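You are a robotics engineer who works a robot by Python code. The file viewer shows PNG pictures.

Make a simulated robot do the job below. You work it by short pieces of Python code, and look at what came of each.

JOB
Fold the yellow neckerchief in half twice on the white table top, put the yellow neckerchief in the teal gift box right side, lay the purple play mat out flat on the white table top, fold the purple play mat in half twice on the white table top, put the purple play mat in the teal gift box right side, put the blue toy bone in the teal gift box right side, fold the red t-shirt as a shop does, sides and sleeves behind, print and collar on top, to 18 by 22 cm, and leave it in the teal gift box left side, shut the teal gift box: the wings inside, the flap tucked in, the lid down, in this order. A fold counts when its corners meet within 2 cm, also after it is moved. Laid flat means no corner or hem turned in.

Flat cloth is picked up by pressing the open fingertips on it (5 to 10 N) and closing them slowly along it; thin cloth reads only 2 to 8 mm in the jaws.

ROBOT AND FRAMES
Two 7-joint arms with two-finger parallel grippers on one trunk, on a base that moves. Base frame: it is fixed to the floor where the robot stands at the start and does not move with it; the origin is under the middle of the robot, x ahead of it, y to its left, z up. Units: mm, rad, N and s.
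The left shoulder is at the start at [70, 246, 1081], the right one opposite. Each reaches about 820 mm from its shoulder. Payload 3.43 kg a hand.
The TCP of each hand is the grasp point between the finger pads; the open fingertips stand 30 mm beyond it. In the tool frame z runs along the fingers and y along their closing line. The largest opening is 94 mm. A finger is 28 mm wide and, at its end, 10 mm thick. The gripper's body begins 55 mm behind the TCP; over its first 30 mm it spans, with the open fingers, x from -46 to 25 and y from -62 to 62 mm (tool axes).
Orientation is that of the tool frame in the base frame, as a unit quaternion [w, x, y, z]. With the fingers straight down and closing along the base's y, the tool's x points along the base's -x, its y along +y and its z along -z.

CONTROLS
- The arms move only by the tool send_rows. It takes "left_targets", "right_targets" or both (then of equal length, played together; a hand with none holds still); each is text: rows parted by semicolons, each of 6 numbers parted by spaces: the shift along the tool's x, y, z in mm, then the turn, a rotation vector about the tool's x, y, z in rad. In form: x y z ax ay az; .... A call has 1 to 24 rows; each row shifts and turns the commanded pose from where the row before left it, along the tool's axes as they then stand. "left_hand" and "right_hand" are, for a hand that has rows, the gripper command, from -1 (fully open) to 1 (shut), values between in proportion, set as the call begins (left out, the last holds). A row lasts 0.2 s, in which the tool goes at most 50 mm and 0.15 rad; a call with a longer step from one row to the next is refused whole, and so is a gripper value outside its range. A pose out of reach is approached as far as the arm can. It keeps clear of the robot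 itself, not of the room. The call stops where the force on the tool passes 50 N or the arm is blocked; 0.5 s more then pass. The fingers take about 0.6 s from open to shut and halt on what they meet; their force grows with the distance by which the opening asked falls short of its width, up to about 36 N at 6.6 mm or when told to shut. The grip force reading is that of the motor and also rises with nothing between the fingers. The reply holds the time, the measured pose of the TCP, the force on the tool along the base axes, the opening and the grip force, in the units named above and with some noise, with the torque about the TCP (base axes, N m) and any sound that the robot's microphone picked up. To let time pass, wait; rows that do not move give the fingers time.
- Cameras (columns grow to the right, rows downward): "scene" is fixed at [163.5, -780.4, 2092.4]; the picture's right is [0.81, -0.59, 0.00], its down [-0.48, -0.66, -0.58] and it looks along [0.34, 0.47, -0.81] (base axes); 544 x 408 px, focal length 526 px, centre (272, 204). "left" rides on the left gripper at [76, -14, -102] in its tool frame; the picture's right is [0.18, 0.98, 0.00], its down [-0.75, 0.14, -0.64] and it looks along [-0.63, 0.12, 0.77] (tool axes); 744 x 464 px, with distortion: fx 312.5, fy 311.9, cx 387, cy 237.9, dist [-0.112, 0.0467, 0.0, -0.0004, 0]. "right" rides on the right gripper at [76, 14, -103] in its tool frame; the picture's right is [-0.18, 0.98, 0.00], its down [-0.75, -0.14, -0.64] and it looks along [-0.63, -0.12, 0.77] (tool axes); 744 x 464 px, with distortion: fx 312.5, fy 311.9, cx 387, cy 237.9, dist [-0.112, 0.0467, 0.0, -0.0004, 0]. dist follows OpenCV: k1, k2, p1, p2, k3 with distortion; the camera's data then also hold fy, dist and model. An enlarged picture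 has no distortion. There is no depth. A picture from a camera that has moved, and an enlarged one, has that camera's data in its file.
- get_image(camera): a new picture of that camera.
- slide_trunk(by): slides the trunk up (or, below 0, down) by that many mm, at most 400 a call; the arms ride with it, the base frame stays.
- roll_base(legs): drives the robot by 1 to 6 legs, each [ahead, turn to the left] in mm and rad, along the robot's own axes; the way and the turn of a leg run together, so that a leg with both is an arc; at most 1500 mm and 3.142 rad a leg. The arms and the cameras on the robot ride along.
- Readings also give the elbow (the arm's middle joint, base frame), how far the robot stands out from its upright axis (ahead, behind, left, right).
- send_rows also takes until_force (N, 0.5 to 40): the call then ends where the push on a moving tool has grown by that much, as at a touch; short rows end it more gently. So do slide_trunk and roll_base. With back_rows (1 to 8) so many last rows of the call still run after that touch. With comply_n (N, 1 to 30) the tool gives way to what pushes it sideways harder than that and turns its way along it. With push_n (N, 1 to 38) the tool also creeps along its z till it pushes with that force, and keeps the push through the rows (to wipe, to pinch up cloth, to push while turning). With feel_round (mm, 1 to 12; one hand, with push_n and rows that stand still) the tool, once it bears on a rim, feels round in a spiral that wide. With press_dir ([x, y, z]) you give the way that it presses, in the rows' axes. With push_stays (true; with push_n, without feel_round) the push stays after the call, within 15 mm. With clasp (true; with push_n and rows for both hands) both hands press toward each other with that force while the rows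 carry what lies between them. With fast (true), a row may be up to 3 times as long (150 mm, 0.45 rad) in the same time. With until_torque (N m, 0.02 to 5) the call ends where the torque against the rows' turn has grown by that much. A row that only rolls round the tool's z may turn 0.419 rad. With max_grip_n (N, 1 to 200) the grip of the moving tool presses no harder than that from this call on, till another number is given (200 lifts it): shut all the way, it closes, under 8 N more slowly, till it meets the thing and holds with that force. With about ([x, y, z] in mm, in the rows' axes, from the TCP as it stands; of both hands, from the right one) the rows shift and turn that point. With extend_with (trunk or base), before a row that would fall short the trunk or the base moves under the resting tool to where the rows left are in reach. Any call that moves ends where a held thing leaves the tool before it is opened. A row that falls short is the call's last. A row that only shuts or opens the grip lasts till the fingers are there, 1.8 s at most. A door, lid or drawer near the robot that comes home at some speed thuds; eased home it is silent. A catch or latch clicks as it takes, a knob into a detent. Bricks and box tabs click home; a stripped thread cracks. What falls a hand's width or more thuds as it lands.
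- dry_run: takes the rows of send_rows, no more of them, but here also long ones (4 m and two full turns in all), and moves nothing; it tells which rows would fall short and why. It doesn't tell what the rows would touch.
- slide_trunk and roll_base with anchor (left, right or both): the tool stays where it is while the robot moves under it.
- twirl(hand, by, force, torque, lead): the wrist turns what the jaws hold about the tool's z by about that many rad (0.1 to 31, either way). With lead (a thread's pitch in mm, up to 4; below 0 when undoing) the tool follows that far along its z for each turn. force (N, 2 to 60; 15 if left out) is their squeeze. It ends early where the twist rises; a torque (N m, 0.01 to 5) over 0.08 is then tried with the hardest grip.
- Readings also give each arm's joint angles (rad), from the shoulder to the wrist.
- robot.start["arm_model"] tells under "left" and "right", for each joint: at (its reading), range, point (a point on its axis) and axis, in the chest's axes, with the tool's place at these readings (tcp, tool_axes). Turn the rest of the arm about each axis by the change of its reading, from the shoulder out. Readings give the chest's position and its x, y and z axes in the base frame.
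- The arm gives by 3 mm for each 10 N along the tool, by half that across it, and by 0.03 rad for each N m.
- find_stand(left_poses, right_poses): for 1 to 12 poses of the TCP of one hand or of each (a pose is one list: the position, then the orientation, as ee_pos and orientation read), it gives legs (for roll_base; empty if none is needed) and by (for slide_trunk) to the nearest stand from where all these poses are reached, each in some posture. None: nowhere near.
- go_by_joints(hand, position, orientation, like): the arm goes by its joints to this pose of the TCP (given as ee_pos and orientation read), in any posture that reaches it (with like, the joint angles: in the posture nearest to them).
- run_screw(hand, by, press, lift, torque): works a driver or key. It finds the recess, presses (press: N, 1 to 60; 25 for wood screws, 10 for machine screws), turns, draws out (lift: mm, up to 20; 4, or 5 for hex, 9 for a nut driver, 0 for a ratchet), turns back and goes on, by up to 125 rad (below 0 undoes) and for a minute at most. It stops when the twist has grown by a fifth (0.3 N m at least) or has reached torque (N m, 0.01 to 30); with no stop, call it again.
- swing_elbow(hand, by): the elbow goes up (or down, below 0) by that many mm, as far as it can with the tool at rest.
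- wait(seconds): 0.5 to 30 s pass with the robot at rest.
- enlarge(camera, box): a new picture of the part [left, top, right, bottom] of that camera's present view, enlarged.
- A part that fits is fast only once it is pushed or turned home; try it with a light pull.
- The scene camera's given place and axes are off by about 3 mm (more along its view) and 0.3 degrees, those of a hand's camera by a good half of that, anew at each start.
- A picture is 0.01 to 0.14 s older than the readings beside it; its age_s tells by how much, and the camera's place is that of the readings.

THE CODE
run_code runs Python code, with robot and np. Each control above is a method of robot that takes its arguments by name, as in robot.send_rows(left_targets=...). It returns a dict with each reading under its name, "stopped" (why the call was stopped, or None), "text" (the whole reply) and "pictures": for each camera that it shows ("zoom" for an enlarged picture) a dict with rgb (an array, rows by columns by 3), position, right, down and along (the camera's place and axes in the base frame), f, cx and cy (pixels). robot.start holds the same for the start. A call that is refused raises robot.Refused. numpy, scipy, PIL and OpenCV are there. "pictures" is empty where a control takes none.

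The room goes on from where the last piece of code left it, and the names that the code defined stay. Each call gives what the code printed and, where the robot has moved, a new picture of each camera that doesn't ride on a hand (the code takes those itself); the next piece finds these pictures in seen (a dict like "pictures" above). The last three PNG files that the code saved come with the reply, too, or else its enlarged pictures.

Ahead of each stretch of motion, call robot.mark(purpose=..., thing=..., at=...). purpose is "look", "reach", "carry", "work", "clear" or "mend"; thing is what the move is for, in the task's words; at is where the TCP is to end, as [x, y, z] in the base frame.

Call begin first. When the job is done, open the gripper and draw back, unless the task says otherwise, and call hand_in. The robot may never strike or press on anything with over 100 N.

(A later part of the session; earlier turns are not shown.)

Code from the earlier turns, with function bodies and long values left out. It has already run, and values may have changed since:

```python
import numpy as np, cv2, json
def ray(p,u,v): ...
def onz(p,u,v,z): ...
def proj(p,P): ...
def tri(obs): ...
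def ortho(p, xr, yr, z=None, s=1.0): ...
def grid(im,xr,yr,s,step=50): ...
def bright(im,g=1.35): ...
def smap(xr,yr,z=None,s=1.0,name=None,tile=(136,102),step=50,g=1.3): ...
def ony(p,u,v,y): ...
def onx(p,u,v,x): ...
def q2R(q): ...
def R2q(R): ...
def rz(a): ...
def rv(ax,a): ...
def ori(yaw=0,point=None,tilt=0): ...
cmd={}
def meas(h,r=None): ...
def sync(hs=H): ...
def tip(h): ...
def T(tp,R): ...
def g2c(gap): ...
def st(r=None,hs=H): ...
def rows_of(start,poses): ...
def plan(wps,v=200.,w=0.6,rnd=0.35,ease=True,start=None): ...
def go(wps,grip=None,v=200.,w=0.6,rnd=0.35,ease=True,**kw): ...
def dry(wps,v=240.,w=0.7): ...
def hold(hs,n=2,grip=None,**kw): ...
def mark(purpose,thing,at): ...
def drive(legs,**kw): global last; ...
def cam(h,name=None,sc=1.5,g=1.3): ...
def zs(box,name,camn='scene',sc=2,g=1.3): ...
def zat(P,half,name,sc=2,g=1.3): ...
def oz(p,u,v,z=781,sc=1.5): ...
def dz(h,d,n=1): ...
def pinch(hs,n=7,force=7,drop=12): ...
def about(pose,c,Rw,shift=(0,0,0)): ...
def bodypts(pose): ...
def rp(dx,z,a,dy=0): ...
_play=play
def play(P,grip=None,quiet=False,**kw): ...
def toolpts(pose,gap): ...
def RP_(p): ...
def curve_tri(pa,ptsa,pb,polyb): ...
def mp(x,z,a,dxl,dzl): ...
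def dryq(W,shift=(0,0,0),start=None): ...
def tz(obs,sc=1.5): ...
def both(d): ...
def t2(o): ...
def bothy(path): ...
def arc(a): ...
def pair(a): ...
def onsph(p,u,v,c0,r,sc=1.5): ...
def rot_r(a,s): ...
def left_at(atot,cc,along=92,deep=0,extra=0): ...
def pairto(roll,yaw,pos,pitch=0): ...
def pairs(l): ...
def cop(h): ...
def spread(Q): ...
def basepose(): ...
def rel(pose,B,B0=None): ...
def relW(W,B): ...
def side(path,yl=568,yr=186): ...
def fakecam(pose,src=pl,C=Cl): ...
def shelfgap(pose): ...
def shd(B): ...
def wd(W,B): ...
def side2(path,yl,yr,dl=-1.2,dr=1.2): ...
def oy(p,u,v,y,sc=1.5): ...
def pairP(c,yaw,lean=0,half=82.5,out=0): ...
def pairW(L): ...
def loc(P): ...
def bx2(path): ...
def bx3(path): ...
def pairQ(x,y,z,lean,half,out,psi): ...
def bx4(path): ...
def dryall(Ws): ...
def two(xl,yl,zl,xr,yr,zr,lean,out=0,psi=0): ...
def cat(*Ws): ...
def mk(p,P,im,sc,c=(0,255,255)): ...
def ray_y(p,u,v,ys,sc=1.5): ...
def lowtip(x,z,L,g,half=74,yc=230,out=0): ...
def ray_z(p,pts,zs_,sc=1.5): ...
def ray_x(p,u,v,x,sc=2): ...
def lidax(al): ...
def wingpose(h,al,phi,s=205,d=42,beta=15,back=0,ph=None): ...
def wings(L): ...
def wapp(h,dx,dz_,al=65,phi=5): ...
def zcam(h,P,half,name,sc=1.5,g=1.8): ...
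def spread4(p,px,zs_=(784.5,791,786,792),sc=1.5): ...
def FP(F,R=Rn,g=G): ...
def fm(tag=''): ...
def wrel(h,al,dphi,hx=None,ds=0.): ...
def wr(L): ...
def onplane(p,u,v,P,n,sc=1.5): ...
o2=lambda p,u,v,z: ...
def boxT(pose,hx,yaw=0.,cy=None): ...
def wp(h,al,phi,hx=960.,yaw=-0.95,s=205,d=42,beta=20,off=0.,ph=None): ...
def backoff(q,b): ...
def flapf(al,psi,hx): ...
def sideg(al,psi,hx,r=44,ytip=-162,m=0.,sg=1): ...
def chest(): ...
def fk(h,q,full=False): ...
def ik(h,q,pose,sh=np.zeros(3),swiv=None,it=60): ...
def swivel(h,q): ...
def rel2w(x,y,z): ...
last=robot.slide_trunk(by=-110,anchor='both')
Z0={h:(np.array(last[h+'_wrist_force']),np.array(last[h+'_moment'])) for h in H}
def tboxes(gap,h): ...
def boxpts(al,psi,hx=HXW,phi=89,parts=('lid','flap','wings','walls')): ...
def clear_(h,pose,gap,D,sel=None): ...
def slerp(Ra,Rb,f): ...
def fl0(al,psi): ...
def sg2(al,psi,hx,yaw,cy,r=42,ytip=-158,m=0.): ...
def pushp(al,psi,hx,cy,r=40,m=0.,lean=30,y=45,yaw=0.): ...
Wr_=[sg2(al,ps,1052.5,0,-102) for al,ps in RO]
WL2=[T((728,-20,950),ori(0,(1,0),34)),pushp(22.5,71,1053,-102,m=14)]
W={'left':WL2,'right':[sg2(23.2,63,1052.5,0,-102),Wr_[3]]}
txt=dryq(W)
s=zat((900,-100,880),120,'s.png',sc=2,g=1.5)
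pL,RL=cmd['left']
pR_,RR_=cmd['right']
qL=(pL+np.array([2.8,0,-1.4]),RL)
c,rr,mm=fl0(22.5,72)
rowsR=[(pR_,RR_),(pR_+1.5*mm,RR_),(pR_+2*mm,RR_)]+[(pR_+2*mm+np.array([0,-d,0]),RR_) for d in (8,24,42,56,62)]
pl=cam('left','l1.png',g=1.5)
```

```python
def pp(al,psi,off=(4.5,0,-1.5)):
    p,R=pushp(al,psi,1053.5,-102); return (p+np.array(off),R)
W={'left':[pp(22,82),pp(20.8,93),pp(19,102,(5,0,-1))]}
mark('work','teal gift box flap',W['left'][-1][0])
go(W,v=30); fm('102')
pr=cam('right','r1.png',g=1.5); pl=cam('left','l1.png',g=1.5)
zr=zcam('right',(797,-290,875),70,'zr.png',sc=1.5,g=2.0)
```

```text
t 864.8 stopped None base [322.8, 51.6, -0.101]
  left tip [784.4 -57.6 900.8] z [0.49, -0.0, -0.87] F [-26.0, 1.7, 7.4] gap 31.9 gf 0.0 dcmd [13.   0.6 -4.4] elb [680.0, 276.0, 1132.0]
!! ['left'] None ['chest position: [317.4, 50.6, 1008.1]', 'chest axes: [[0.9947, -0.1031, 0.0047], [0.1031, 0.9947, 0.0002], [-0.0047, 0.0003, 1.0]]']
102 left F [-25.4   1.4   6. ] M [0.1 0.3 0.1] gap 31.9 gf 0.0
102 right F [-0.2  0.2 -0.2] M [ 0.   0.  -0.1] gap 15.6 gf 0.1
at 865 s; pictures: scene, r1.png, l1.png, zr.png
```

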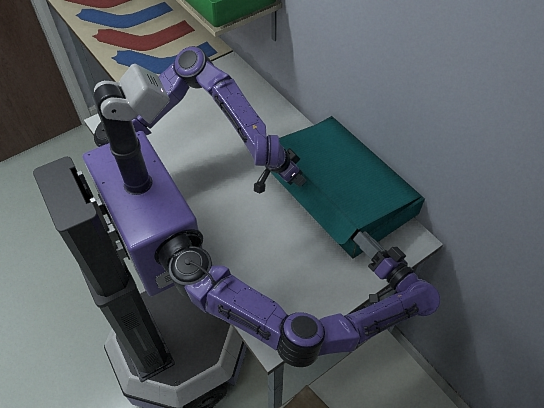

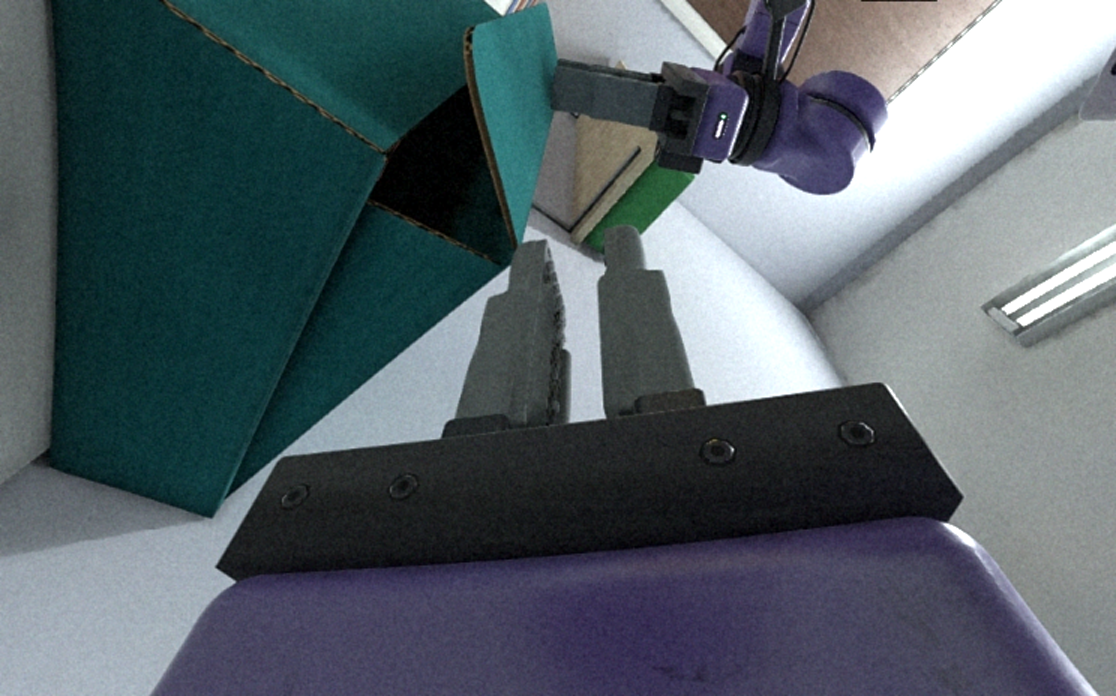

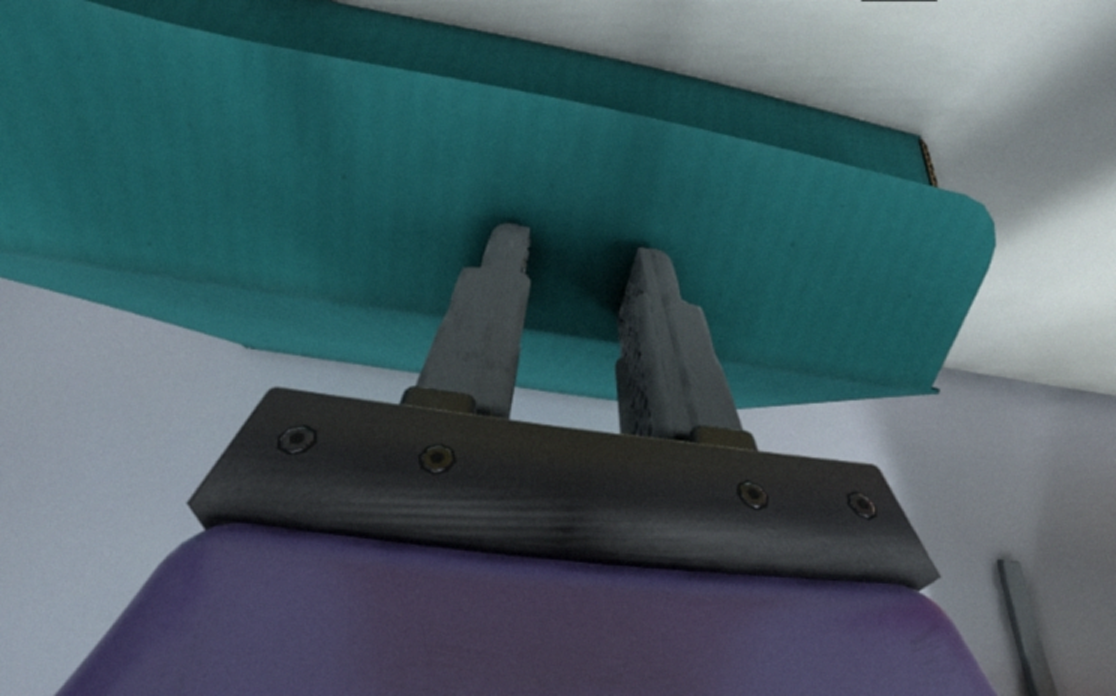

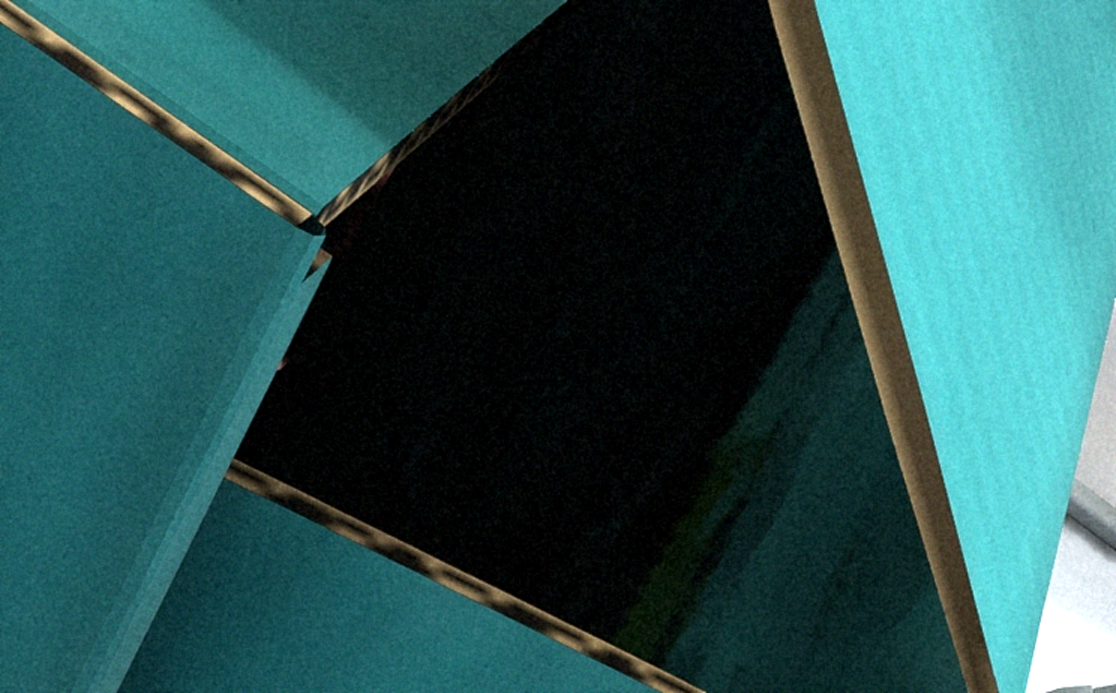

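```python
cmd['left']=W['left'][-1]; sync(['right'])
print('flap edge',[ray_y(pr,u,v,[-294]) for u,v in((514,250),(478,120),(468,60))],[ray_y(zr,u,v,[-294]) for u,v in((795,0),(975,690))])
print('wing edge',[ray_y(pr,u,v,[-299]) for u,v in((370,203),(505,265))])
print('FR top',ray_y(zr,322,226,[-306,-309]),'hinge R',ray_y(pr,226,498,[-299]))
print('flap tip (left cam)',[ray_x(pl,u,v,[760,765,770],) if False else oz(pl,u,v,z).round(1) for (u,v) in((520,88),) for z in(865,870,875,880)])
p,R=meas('left'); print('finger corner',(p+R@np.array([-14,0,30])).round(1),'lower corner',(p+R@np.array([14,0,30])).round(1))
z2=zcam('right',(790,-60,905),40,'z2.png',sc=1.5,g=1.6)
s2=zat((795,-60,905),30,'s2.png',sc=2,g=1.8)
```

```text
flap edge [[[801.1, -294.0, 912.3]], [[769.6, -294.0, 877.5]], [[756.7, -294.0, 866.1]]] [[[766.4, -294.0, 875.9]], [[798.5, -294.0, 910.0]]]
wing edge [[[814.3, -299.0, 861.5]], [[805.9, -299.0, 912.2]]]
FR top [[791.8, -306.0, 860.0], [790.4, -309.0, 860.4]] hinge R [[1053.3, -299.0, 859.8]]
flap tip (left cam) [array([746.3, -84.5, 865. ]), array([742.2, -83.9, 870. ]), array([738.1, -83.4, 875. ]), array([734. , -82.8, 880. ])]
finger corner [796.6 -57.6 907.7] lower corner [772.2 -57.6 893.9]
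at 865 s; pictures: z2.png, s2.png
```

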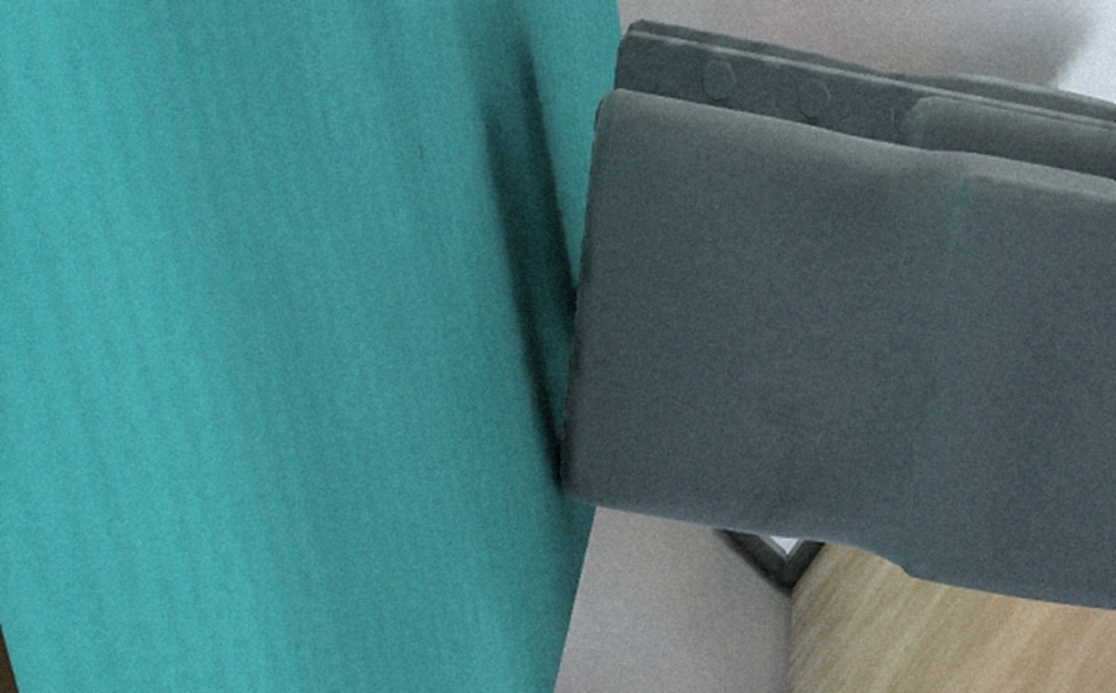

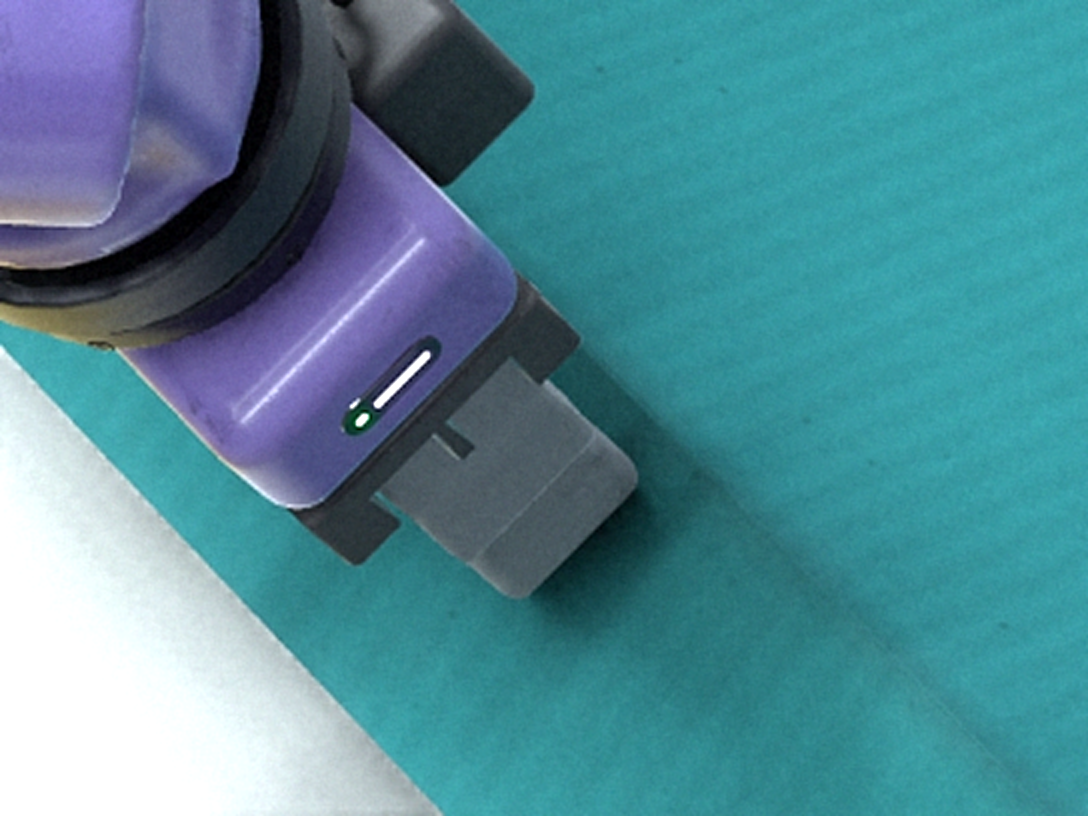

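```python
CY=-102
Wi=[sg2(11.8,59,1054,0,-102,r=49,ytip=-210,m=1.5),sg2(11.8,59,1054,0,-102,r=49,ytip=-154,m=1.5)]
RO=((15,64),(18.5,72),(21,82))
Wr_=[sg2(al,ps,1053,0,-102,r=49,ytip=-154) for al,ps in RO]
print(dryq({'right':Wi+Wr_})[:200])
P_=plan({'right':Wi},v=60)['right']; D_=boxpts(11.8,59,hx=1054)
print([list(clear_('right',q,16,D_).values()) for q in P_])
print([clear_('right',q,7,boxpts(al,ps,hx=1053)) for q,(al,ps) in zip(Wr_,RO)])
QL=pushp(21,82,1053.5,-102,r=48,m=12); Q1=T((762,-57,922),ori(0,(1,0),30))
print((QL[0]+30*QL[1][:,2]).round(0),[clear_('left',Q1,32,boxpts(al,ps,hx=1053))['flap'] for al,ps in ((11.8,59),(13,61))+RO],[clear_('left',QL,32,boxpts(al,ps,hx=1053))['flap'] for al,ps in ((11.8,59),(13,61))+RO])
```

```text
every row is in reach
[[21, 27, 23, 45, 65], [18, 24, 20, 35, 55], [20, 22, 20, 27, 45], [26, 20, 21, 21, 35], [31, 17, 21, 17, 27], [34, 11, 20, 14, 23], [36, 6, 20, 9, 21], [34, 7, 16, 9, 21], [34, 4, 16, 9, 21], [34, 4, 16, 9, 21], [34, 4, 16, 9, 21]]
[{'lid': 34, 'flap': 1, 'wings': 15, 'walls': 18, 'table': 31}, {'lid': 34, 'flap': 1, 'wings': 10, 'walls': 23, 'table': 39}, {'lid': 34, 'flap': 1, 'wings': 3, 'walls': 29, 'table': 41}]
[767. -57. 911.] [30, 27, 23, 19, 21] [19, 16, 12, 9, 12]
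at 865 s; pictures: scene
```

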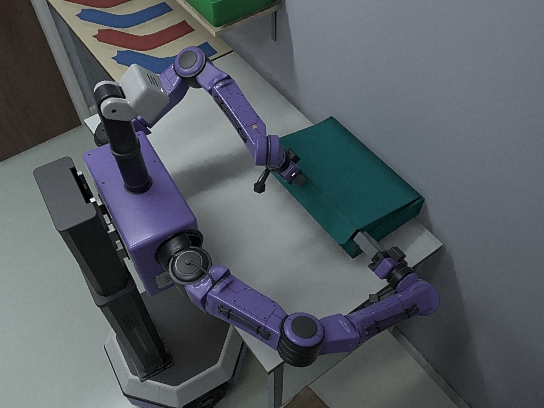

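```python
mark('mend','teal gift box flap',Wi[-1][0])
go({'right':Wi[:1]},grip={'right':19},v=80)
pr=cam('right','r1.png',g=1.5)
```

```text
t 867.2 stopped None base [322.9, 51.6, -0.101]
  right tip [ 770.  -312.1  877.2] z [0.0, 1.0, 0.0] F [0.3, -0.5, -0.7] gap 18.7 gf 0.0 dcmd [-2.8  0.1  1.6] elb [465.0, -475.0, 997.0]
at 867 s; pictures: scene, r1.png
```

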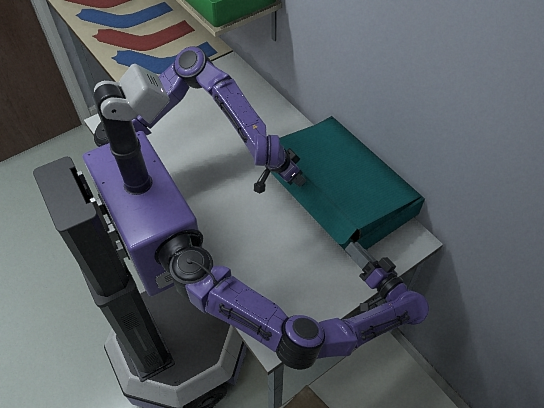

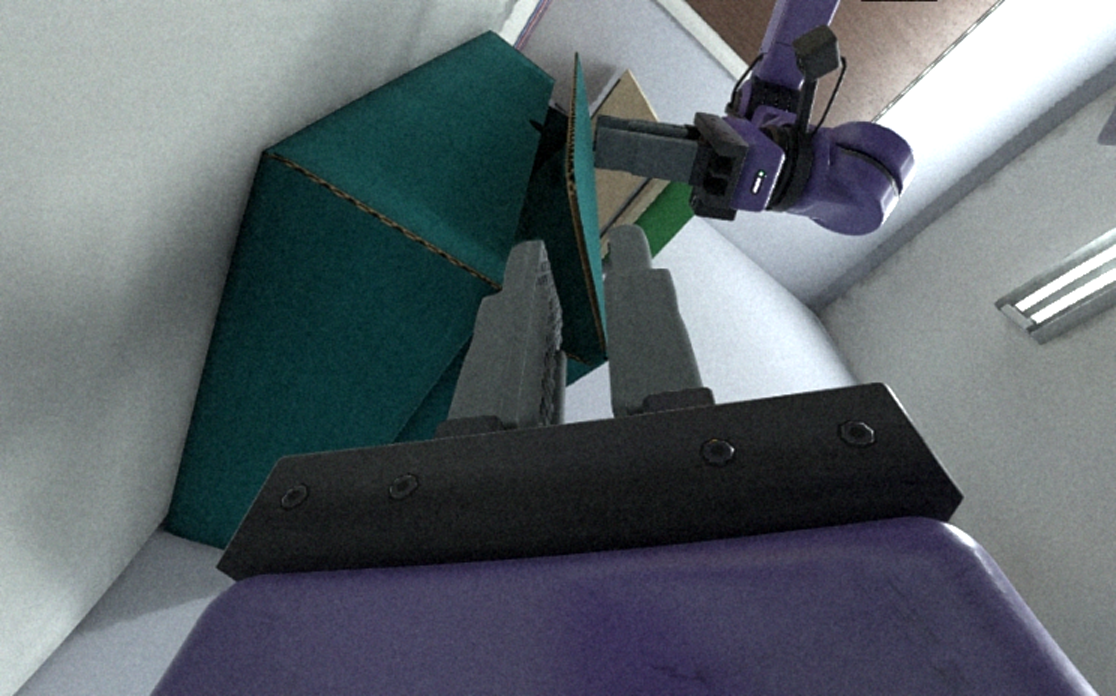

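```python
sync(['right']); p,R=cmd['right']
E=[np.array(ray_y(pr,u,v,[-294])[0]) for u,v in((576,225),(603,348))]
loc=[(R.T@(e-p)).round(1) for e in E]; print(E,loc)
yoff=np.interp(0,[loc[1][0],loc[0][0]],[loc[1][1],loc[0][1]]); print('offset along closing line',yoff)
if abs(yoff)<6:
    q1=(p+R[:,1]*yoff+np.array([0,8,0]),R); q2=(p+R[:,1]*yoff+np.array([0,56,0]),R)
    go({'right':[q1,q2]},v=60,quiet=True)
    Z0['right']=(np.array(last['right_wrist_force']),np.array(last['right_moment']))
    hold(['right'],4,grip={'right':2.5}); fm('pinched')
pr=cam('right','r1.png',g=1.5)
```

```text
[array([ 763.3, -294. ,  870.7]), array([ 800.3, -294. ,  911.7])] [array([ 9.4,  0.6, 48.1]), array([-45.8,   1.1,  48.2])]
offset along closing line 0.6851449275362319
t 870.1 stopped None base [322.9, 51.6, -0.101]
  right tip [ 769.7 -256.1  878. ] z [0.01, 1.0, 0.0] F [0.4, -0.8, -0.5] gap 6.7 gf 30.4 dcmd [-0.   0.  -0.2] elb [460.0, -477.0, 1001.0]
pinched left F [-26.    1.7   6.5] M [0.1 0.3 0.1] gap 31.9 gf 0.1
pinched right F [ 0.2 -0.1  0. ] M [ 0.1  0.1 -0.1] gap 6.7 gf 30.4
at 870 s; pictures: scene, r1.png
```

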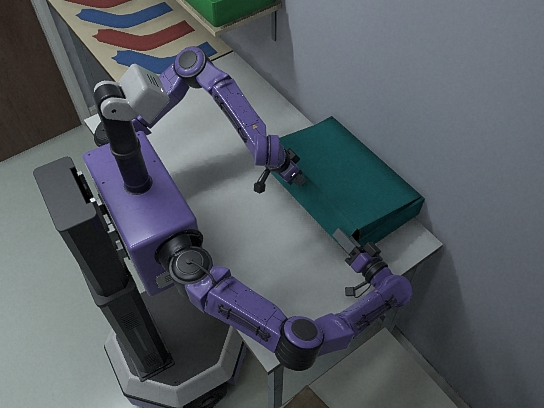

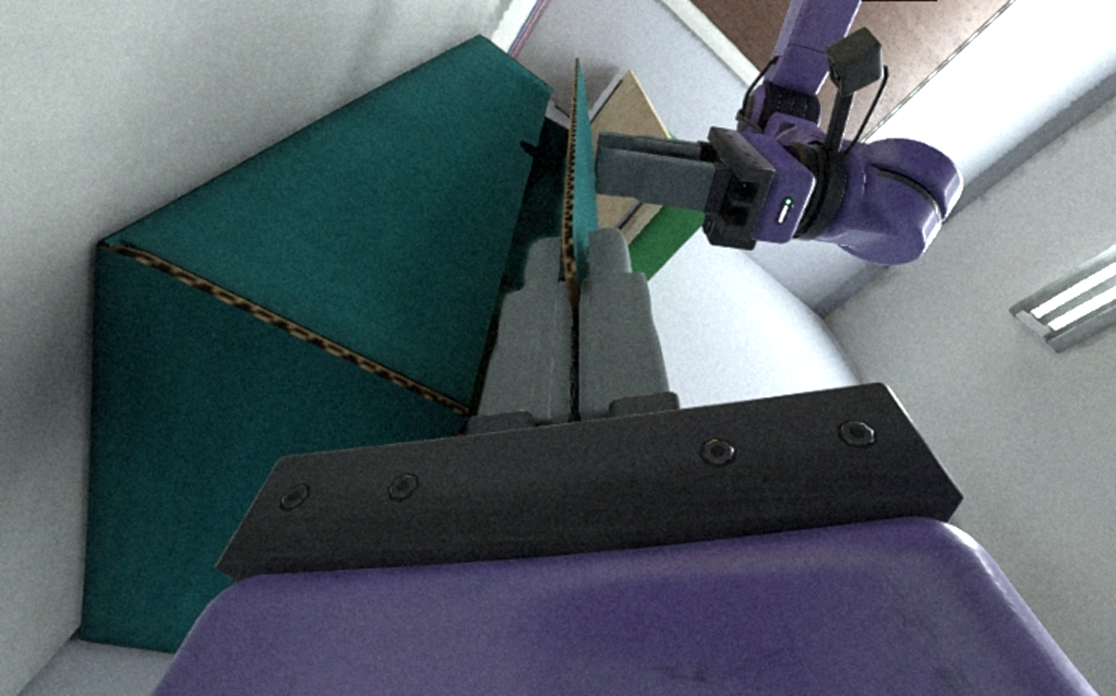

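```python
RO=((15,63),(18.5,72),(21,82))
Wr_=[sg2(al,ps,1053.2,0,-102,r=48.3,ytip=-154) for al,ps in RO]
print((sg2(11.8,59,1054,0,-102,r=48.3,ytip=-154)[0]-cmd['right'][0]).round(1))
QL=pushp(21,82,1053.5,-102,r=48,m=13)
mark('mend','teal gift box flap',Wr_[-1][0])
go({'left':[(QL[0]+np.array([2,0,2]),QL[1])],'right':[cmd['right']]},v=50,quiet=True); fm('unloaded')
go({'left':[QL]*3,'right':Wr_},v=35,w=0.35); fm('82')
pr=cam('right','r1.png',g=1.5); pl=cam('left','l1.png',g=1.5)
s2=zat((805,-295,915),30,'s2.png',sc=2,g=1.8)
```

```text
[-0.8  0.1  0.7]
unloaded left F [-0.3 -0.9  0.2] M [ 0.1 -0.   0.1] gap 31.9 gf 0.0
unloaded right F [-9.   0.3  2.2] M [ 0.1 -0.2 -0.1] gap 6.7 gf 30.1
t 874.2 stopped None base [323.0, 51.6, -0.101]
  left tip [768.  -56.4 912.1] z [0.5, 0.0, -0.86] F [-1.1, -0.5, 1.1] gap 31.9 gf 0.0 dcmd [-1.4 -0.5 -0. ] elb [671.0, 276.0, 1149.0]
  right tip [ 789.8 -256.3  909.6] z [-0.0, 1.0, 0.0] F [-6.8, -0.6, 0.4] gap 6.7 gf 30.1 dcmd [-0.9  0.3  1.7] elb [470.0, -474.0, 1007.0]
82 left F [-0.5 -0.8 -0.3] M [ 0.1 -0.1  0.1] gap 31.9 gf 0.0
82 right F [-7.   0.1  0.9] M [ 0.1  0.1 -0.1] gap 6.7 gf 30.1
at 874 s; pictures: scene, r1.png, l1.png, s2.png
```

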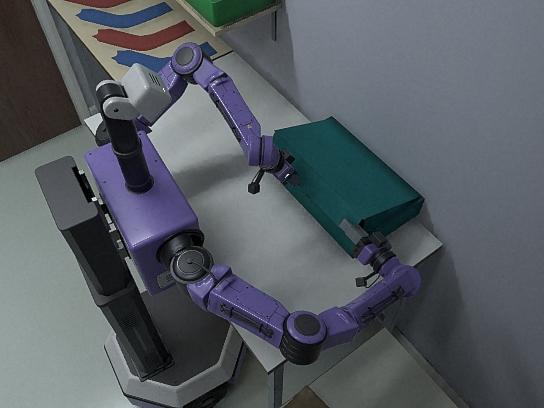

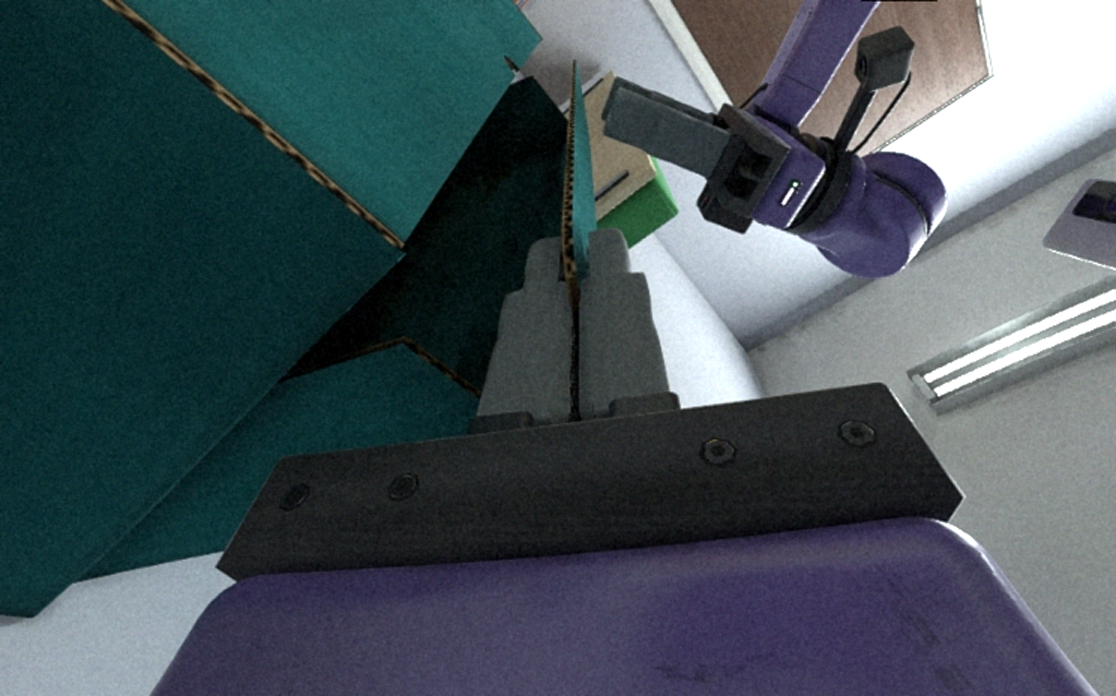

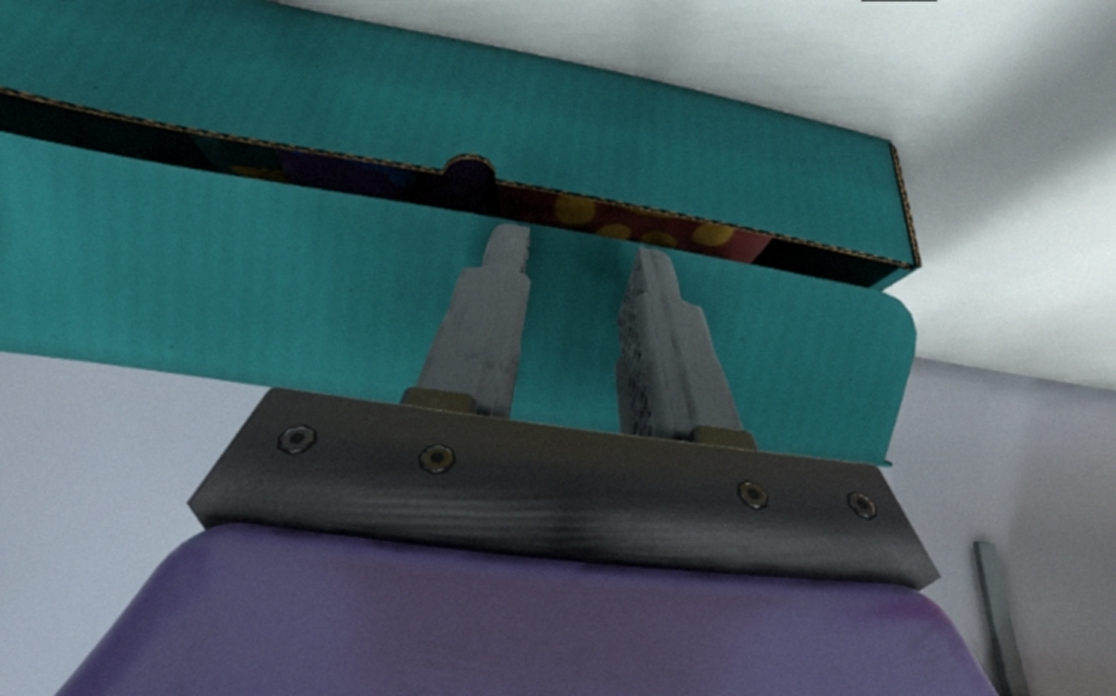

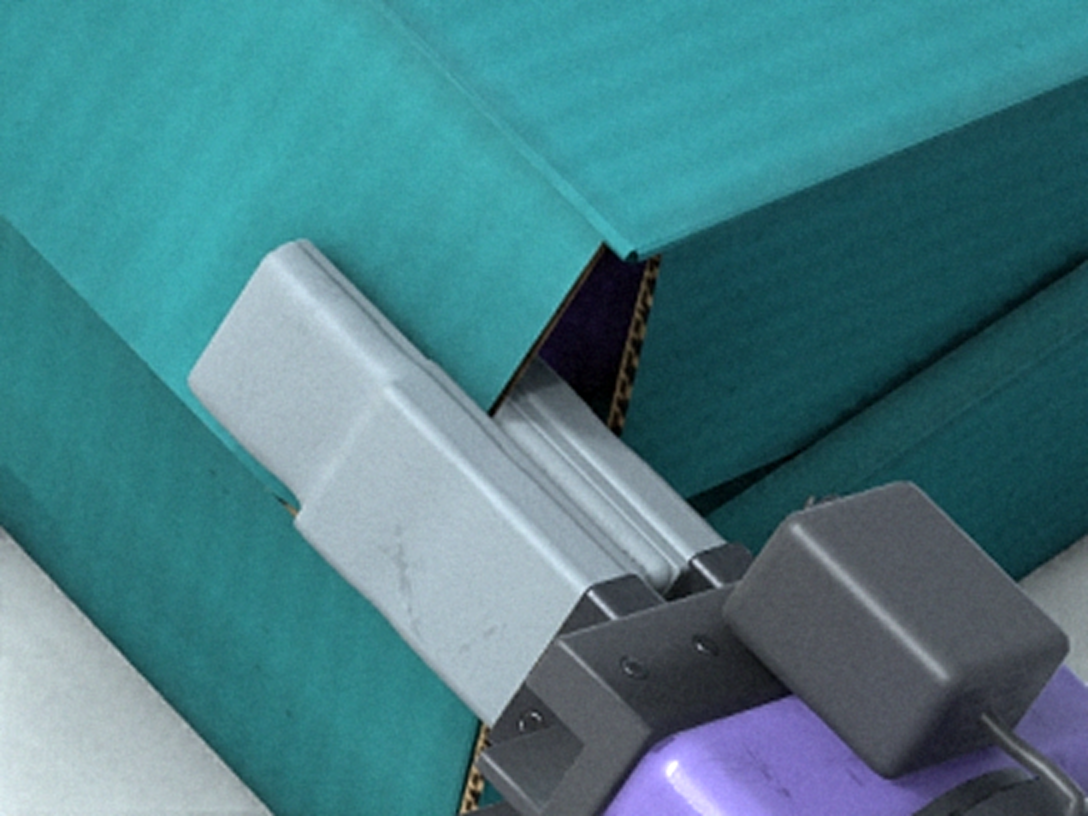

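```python
play({'left':[pushp(21,82,1053.5,-102,r=48,m=m) for m in (8,4,0,-3,-6)]},until_force=5); fm('touch')
c,rr,mm=fl0(21,82); mt=(cmd['left'][0]-pushp(21,82,1053.5,-102,r=48)[0])@mm; print('m',mt.round(1))
if last['stopped'] and mt>-4.5:
    pL,RL=cmd['left']; pR_,RR_=cmd['right']; PT=pL.copy()
    qL=(pL+np.array([5.0,0,-1.8]),RL)
    rowsR=[(pR_,RR_),(pR_+2*mm,RR_),(pR_+3.5*mm,RR_)]+[(pR_+3.5*mm+np.array([0,-d,0]),RR_) for d in (8,24,42,58,66)]
    mark('work','teal gift box flap',qL[0])
    _play({'left':[qL]*len(rowsR),'right':rowsR},grip={'right':15}); fm('handed')
    pr=cam('right','r1.png',g=1.5)
```

```text
t 875.8 stopped stopped in row 5 (left hand): the force on the tool changed by as much as was asked; the commanded pose now lies on the row's line, as far along as the tool got base [323.0, 51.6, -0.101]
  left tip [778.5 -56.  906.3] z [0.5, 0.0, -0.86] F [-2.5, -0.7, 2.4] gap 32.2 gf 0.7 dcmd [0. 0. 0.] elb [675.1, 277.0, 1141.0]
touch left F [-1.9 -1.   1. ] M [ 0.  -0.1 -0. ] gap 32.2 gf 0.7
touch right F [-4.3 -0.6 -0.2] M [ 0.1  0.1 -0.1] gap 6.7 gf 29.7
m -0.2
t 879.6 stopped None base [323.0, 51.6, -0.101]
  left tip [780.3 -57.8 905.1] z [0.5, -0.0, -0.87] F [-7.7, -1.4, 2.8] gap 31.7 gf 0.1 dcmd [ 3.1  1.7 -0.7] elb [676.0, 276.0, 1140.0]
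  right tip [ 784.  -321.9  912.8] z [-0.0, 1.0, 0.0] F [0.3, -0.5, -0.3] gap 14.6 gf 0.2 dcmd [ 1.9 -0.1  0.2] elb [470.0, -474.0, 1004.0]
handed left F [-7.1 -1.7  1.4] M [-0.   0.  -0.1] gap 31.7 gf 0.1
handed right F [0.1 0.2 0.2] M [-0.  0.  0.] gap 14.6 gf 0.2
at 880 s; pictures: scene, r1.png
```

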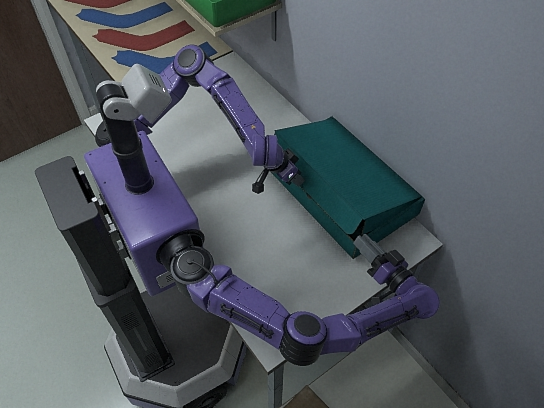

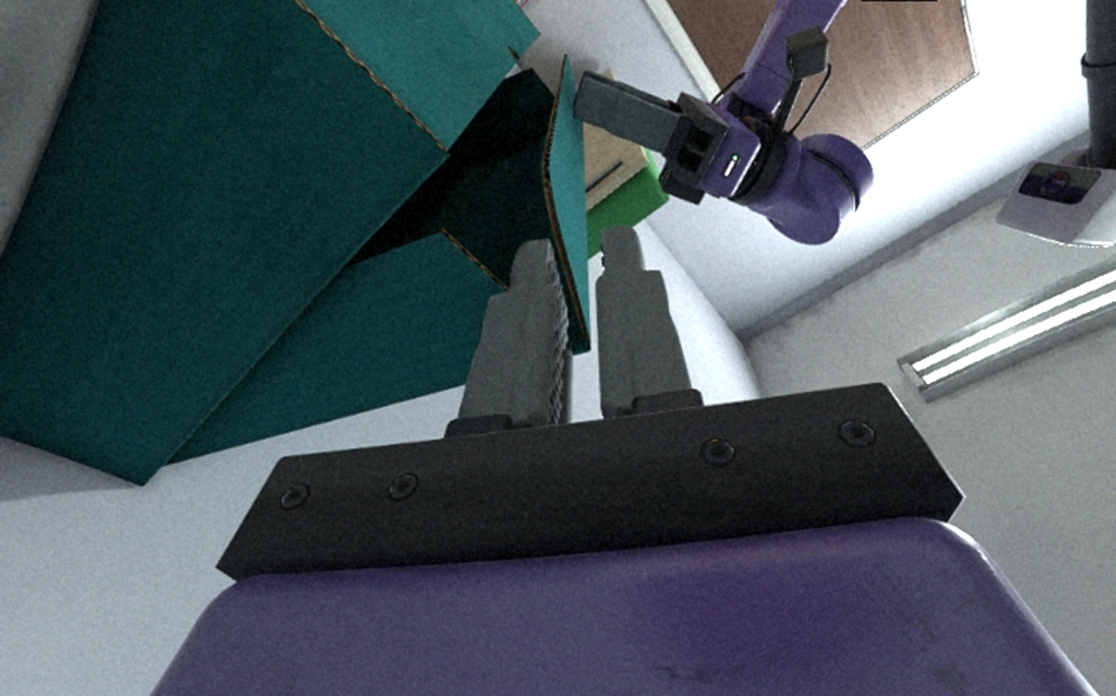

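```python
def fang(p_,a,b):
    A_=np.array(ray_y(p_,*a,[-294])[0]); B_=np.array(ray_y(p_,*b,[-294])[0]); d=(B_-A_); d/=np.linalg.norm(d)
    ts=np.linspace(-30,30,601); X=A_+ts[:,None]*d; e=np.abs(np.hypot(X[:,0]-1054,X[:,2]-861)-258); c=X[e.argmin()]
    al=np.degrees(np.arctan2(c[2]-861,1054-c[0])); th=np.degrees(np.arctan2(-d[2],-d[0])); tp=c+74*d
    print('crease',c.round(1),'alpha',al.round(1),'psi',(al+th).round(1),'flap tip',tp.round(1)); return al,al+th
fang(pr,(583,340),(553,210))
def pp(al,psi,off):
    p,R=pushp(al,psi,1053.5,-102,r=48); return (p+np.array(off)+np.array([0,1,0]),R)
print((pp(21,84,(3,0,-1))[0]-cmd['left'][0]).round(1))
W={'left':[pp(20.7,89,(4,0,-1)),pp(20.2,95,(4.5,0,-1))]}
mark('work','teal gift box flap',pp(19,102,(5,0,-1))[0])
_play(plan(W,v=20)); fm('95')
pr=cam('right','r1.png',g=1.5)
```

```text
crease [ 808.7 -294.   940.9] alpha 18.0 psi 78.3 flap tip [ 771.9 -294.   876.7]
[-1.1  0.1 -0.7]
t 880.8 stopped None base [322.8, 51.6, -0.101]
  left tip [783.1 -56.9 898.1] z [0.49, -0.0, -0.87] F [-17.1, 1.4, 5.9] gap 31.9 gf 0.1 dcmd [ 8.   0.9 -2.5] elb [678.0, 276.0, 1136.0]
95 left F [-16.5   1.1   4.5] M [0.1 0.2 0.1] gap 31.9 gf 0.1
95 right F [ 0.2  0.  -0.1] M [0. 0. 0.] gap 14.6 gf 0.0
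at 881 s; pictures: scene, r1.png
```

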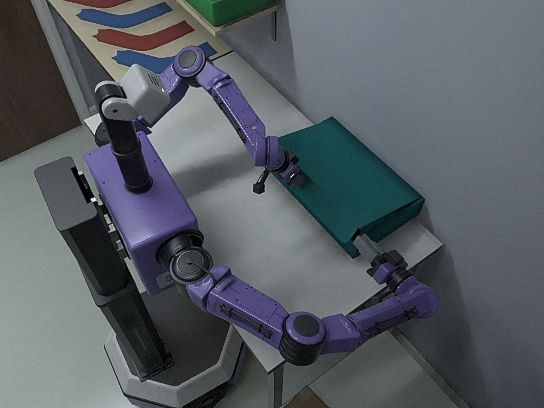

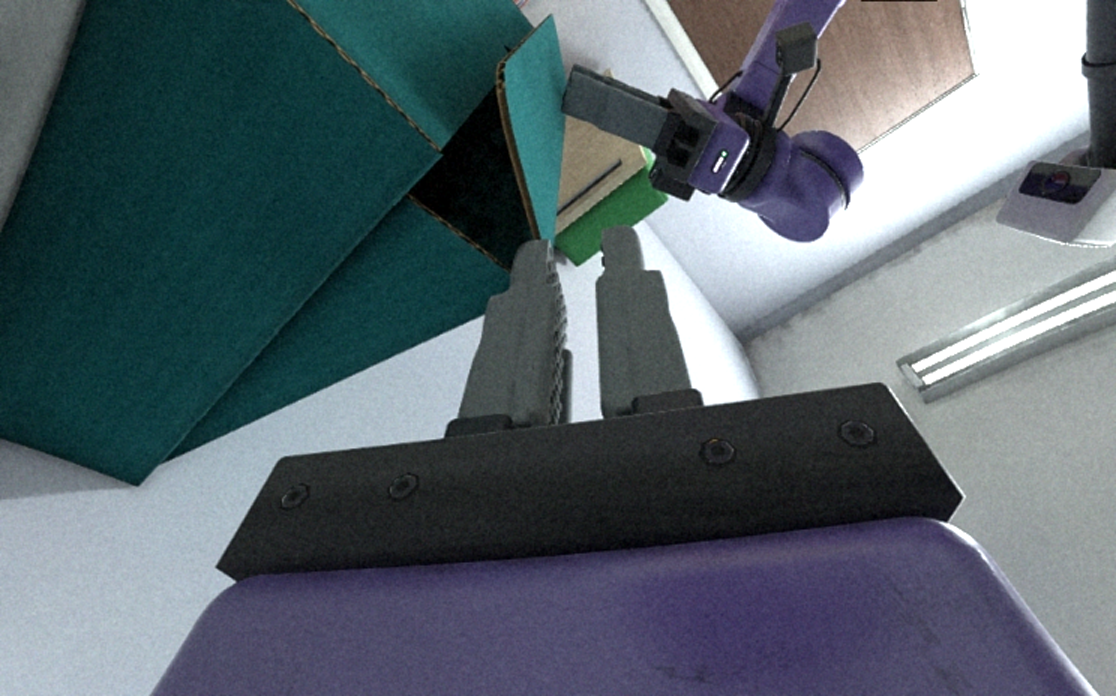

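```python
al0,ps0=fang(pr,(534,232),(505,120))
print('wing edge',[ray_y(pr,u,v,[-299]) for u,v in((411,197),(508,276))],'FR',ray_y(pr,441,150,[-307]))
c,rr,mm=fl0(al0,ps0); p,R=meas('left'); k=p+R@np.array([-13,0,29])-np.array([1054,0,861])-c; print('contact r',(k@rr).round(1),'m',(k@mm).round(1))
sync(['right'])
Wi=[sg2(al0,ps0,1054,0,-102,r=55,ytip=-210,m=0.5),sg2(al0,ps0,1054,0,-102,r=55,ytip=-154,m=0.5)]
RO=((15.5,75),(17.3,82),(17.7,89))
Wr_=[sg2(al,ps,1053,0,-102,r=55,ytip=-154) for al,ps in RO]
print(dryq({'right':Wi+Wr_})[:200])
P_=plan({'right':Wi},v=60)['right']; D_=boxpts(al0,ps0,hx=1054)
print([list(clear_('right',q,16,D_).values()) for q in P_])
print([clear_('right',q,7,boxpts(al,ps,hx=1053)) for q,(al,ps) in zip(Wr_,RO)])
```

```text
crease [ 801.6 -294.   914.4] alpha 11.9 psi 72.0 flap tip [ 764.6 -294.   850.3]
wing edge [[[815.2, -299.0, 863.2]], [[812.1, -299.0, 906.8]]] FR [[792.0, -307.0, 859.6]]
contact r 11.6 m 2.1
every row is in reach
[[20, 26, 22, 31, 39], [22, 24, 20, 20, 28], [28, 22, 19, 10, 16], [35, 19, 18, 5, 6], [40, 14, 16, 3, 0], [42, 8, 15, 2, -1], [40, 7, 11, 0, -1], [40, 5, 10, 0, -1], [40, 5, 10, 0, -1], [40, 5, 10, 0, -1]]
[{'lid': 40, 'flap': 1, 'wings': 11, 'walls': 6, 'table': 14}, {'lid': 40, 'flap': 1, 'wings': 6, 'walls': 9, 'table': 15}, {'lid': 40, 'flap': 1, 'wings': 1, 'walls': 9, 'table': 11}]
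at 881 s; pictures: scene
```

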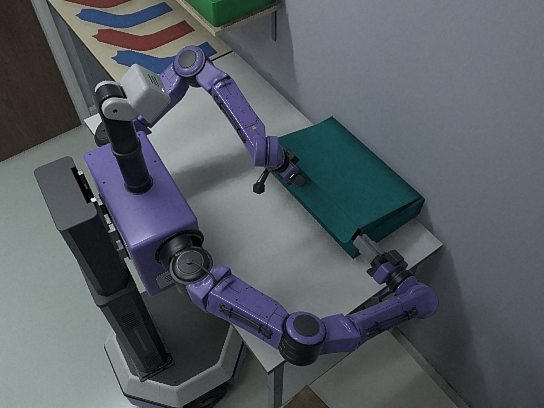

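```python
W={'left':[T((762,-57,915),ori(0,(1,0),27)),T((722,-57,925),ori(0,(1,0),12)),T((700,-57,905),ori(0,(1,0),2))]}
txt=dryq({'left':W['left']+[T((715,-57,865),ori(0)),T((790,-57,863),ori(0,(1,0),5))]}); print(txt)
if 'every row' in txt:
    mark('mend','teal gift box flap',W['left'][-1][0])
    go(W,v=[45,80,80],w=0.5); fm('off')
    pr=cam('right','r1.png',g=1.5); pl=cam('left','l1.png',g=1.5)
```

```text
every row is in reach
t 883.8 stopped None base [323.0, 51.6, -0.101]
  left tip [700.6 -56.8 904.3] z [0.03, 0.0, -1.0] F [-0.1, 0.4, 0.4] gap 31.9 gf 0.0 dcmd [-0.6 -0.1  0.7] elb [680.0, 279.0, 1132.0]
off left F [ 0.5  0.1 -1. ] M [-0. -0.  0.] gap 31.9 gf 0.0
off right F [0.1 0.2 0.1] M [0. 0. 0.] gap 14.6 gf 0.1
at 884 s; pictures: scene, r1.png, l1.png
```

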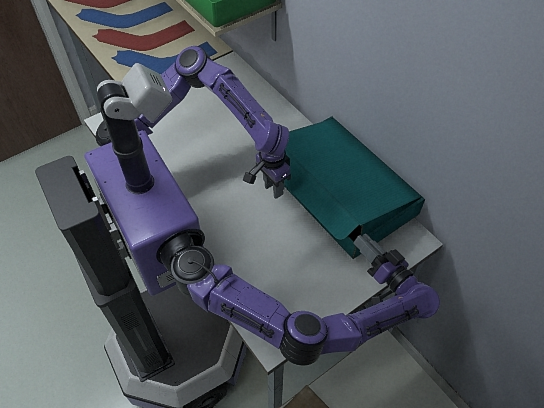

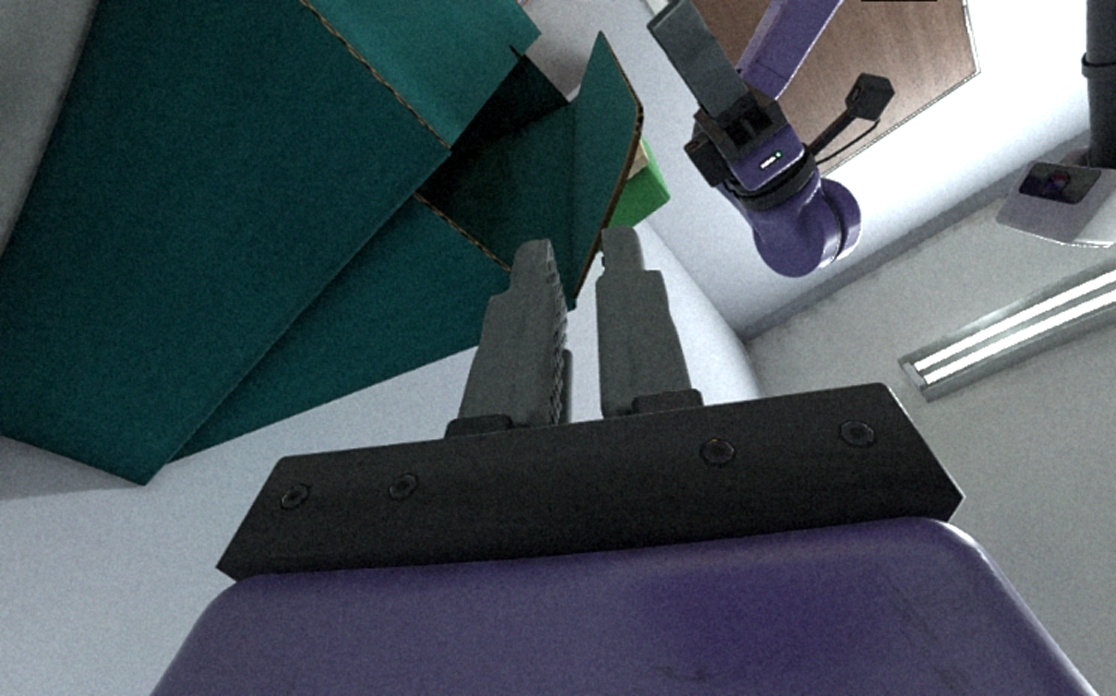

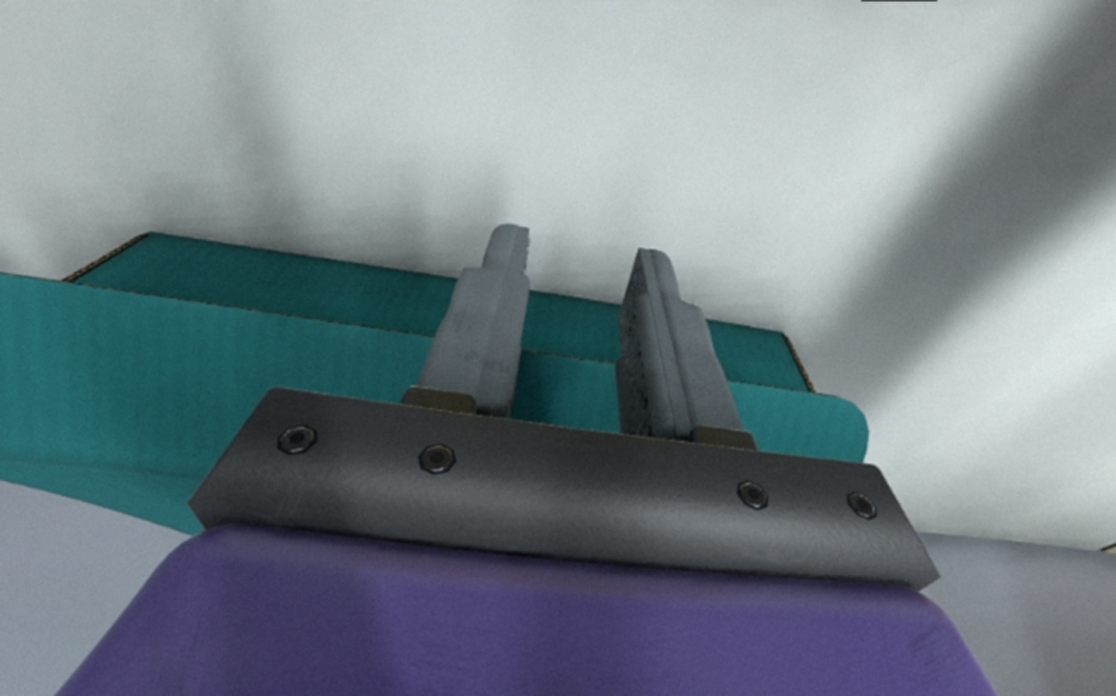

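```python
al0,ps0=fang(pr,(575,296),(628,168))
print('tip by right cam',ray_y(pr,640,110,[-272,-280]),'far tip',ray_y(pr,601,32,[72]))
print('tip by left cam',[oz(pl,560,356,z).round(1) for z in (885,890,895,900)])
print('FR',ray_y(pr,449,148,[-307]),'front foot',oz(pl,150,233,780).round(1),oz(pl,783,333,780).round(1))
zt=zcam('right',(740,-270,895),50,'zt.png',sc=1.5,g=1.6)
```

```text
crease [ 806.1 -294.   932.6] alpha 16.1 psi 46.2 flap tip [ 742.1 -294.   895.5]
tip by right cam [[743.3, -272.0, 896.5], [742.9, -280.0, 894.7]] far tip [[743.9, 72.0, 895.5]]
tip by left cam [array([751.6, -56.8, 885. ]), array([747.1, -57.3, 890. ]), array([742.7, -57.8, 895. ]), array([738.3, -58.3, 900. ])]
FR [[792.3, -307.0, 859.3]] front foot [ 791.  -313.6  780. ] [793.6 104.9 780. ]
at 884 s; pictures: zt.png
```

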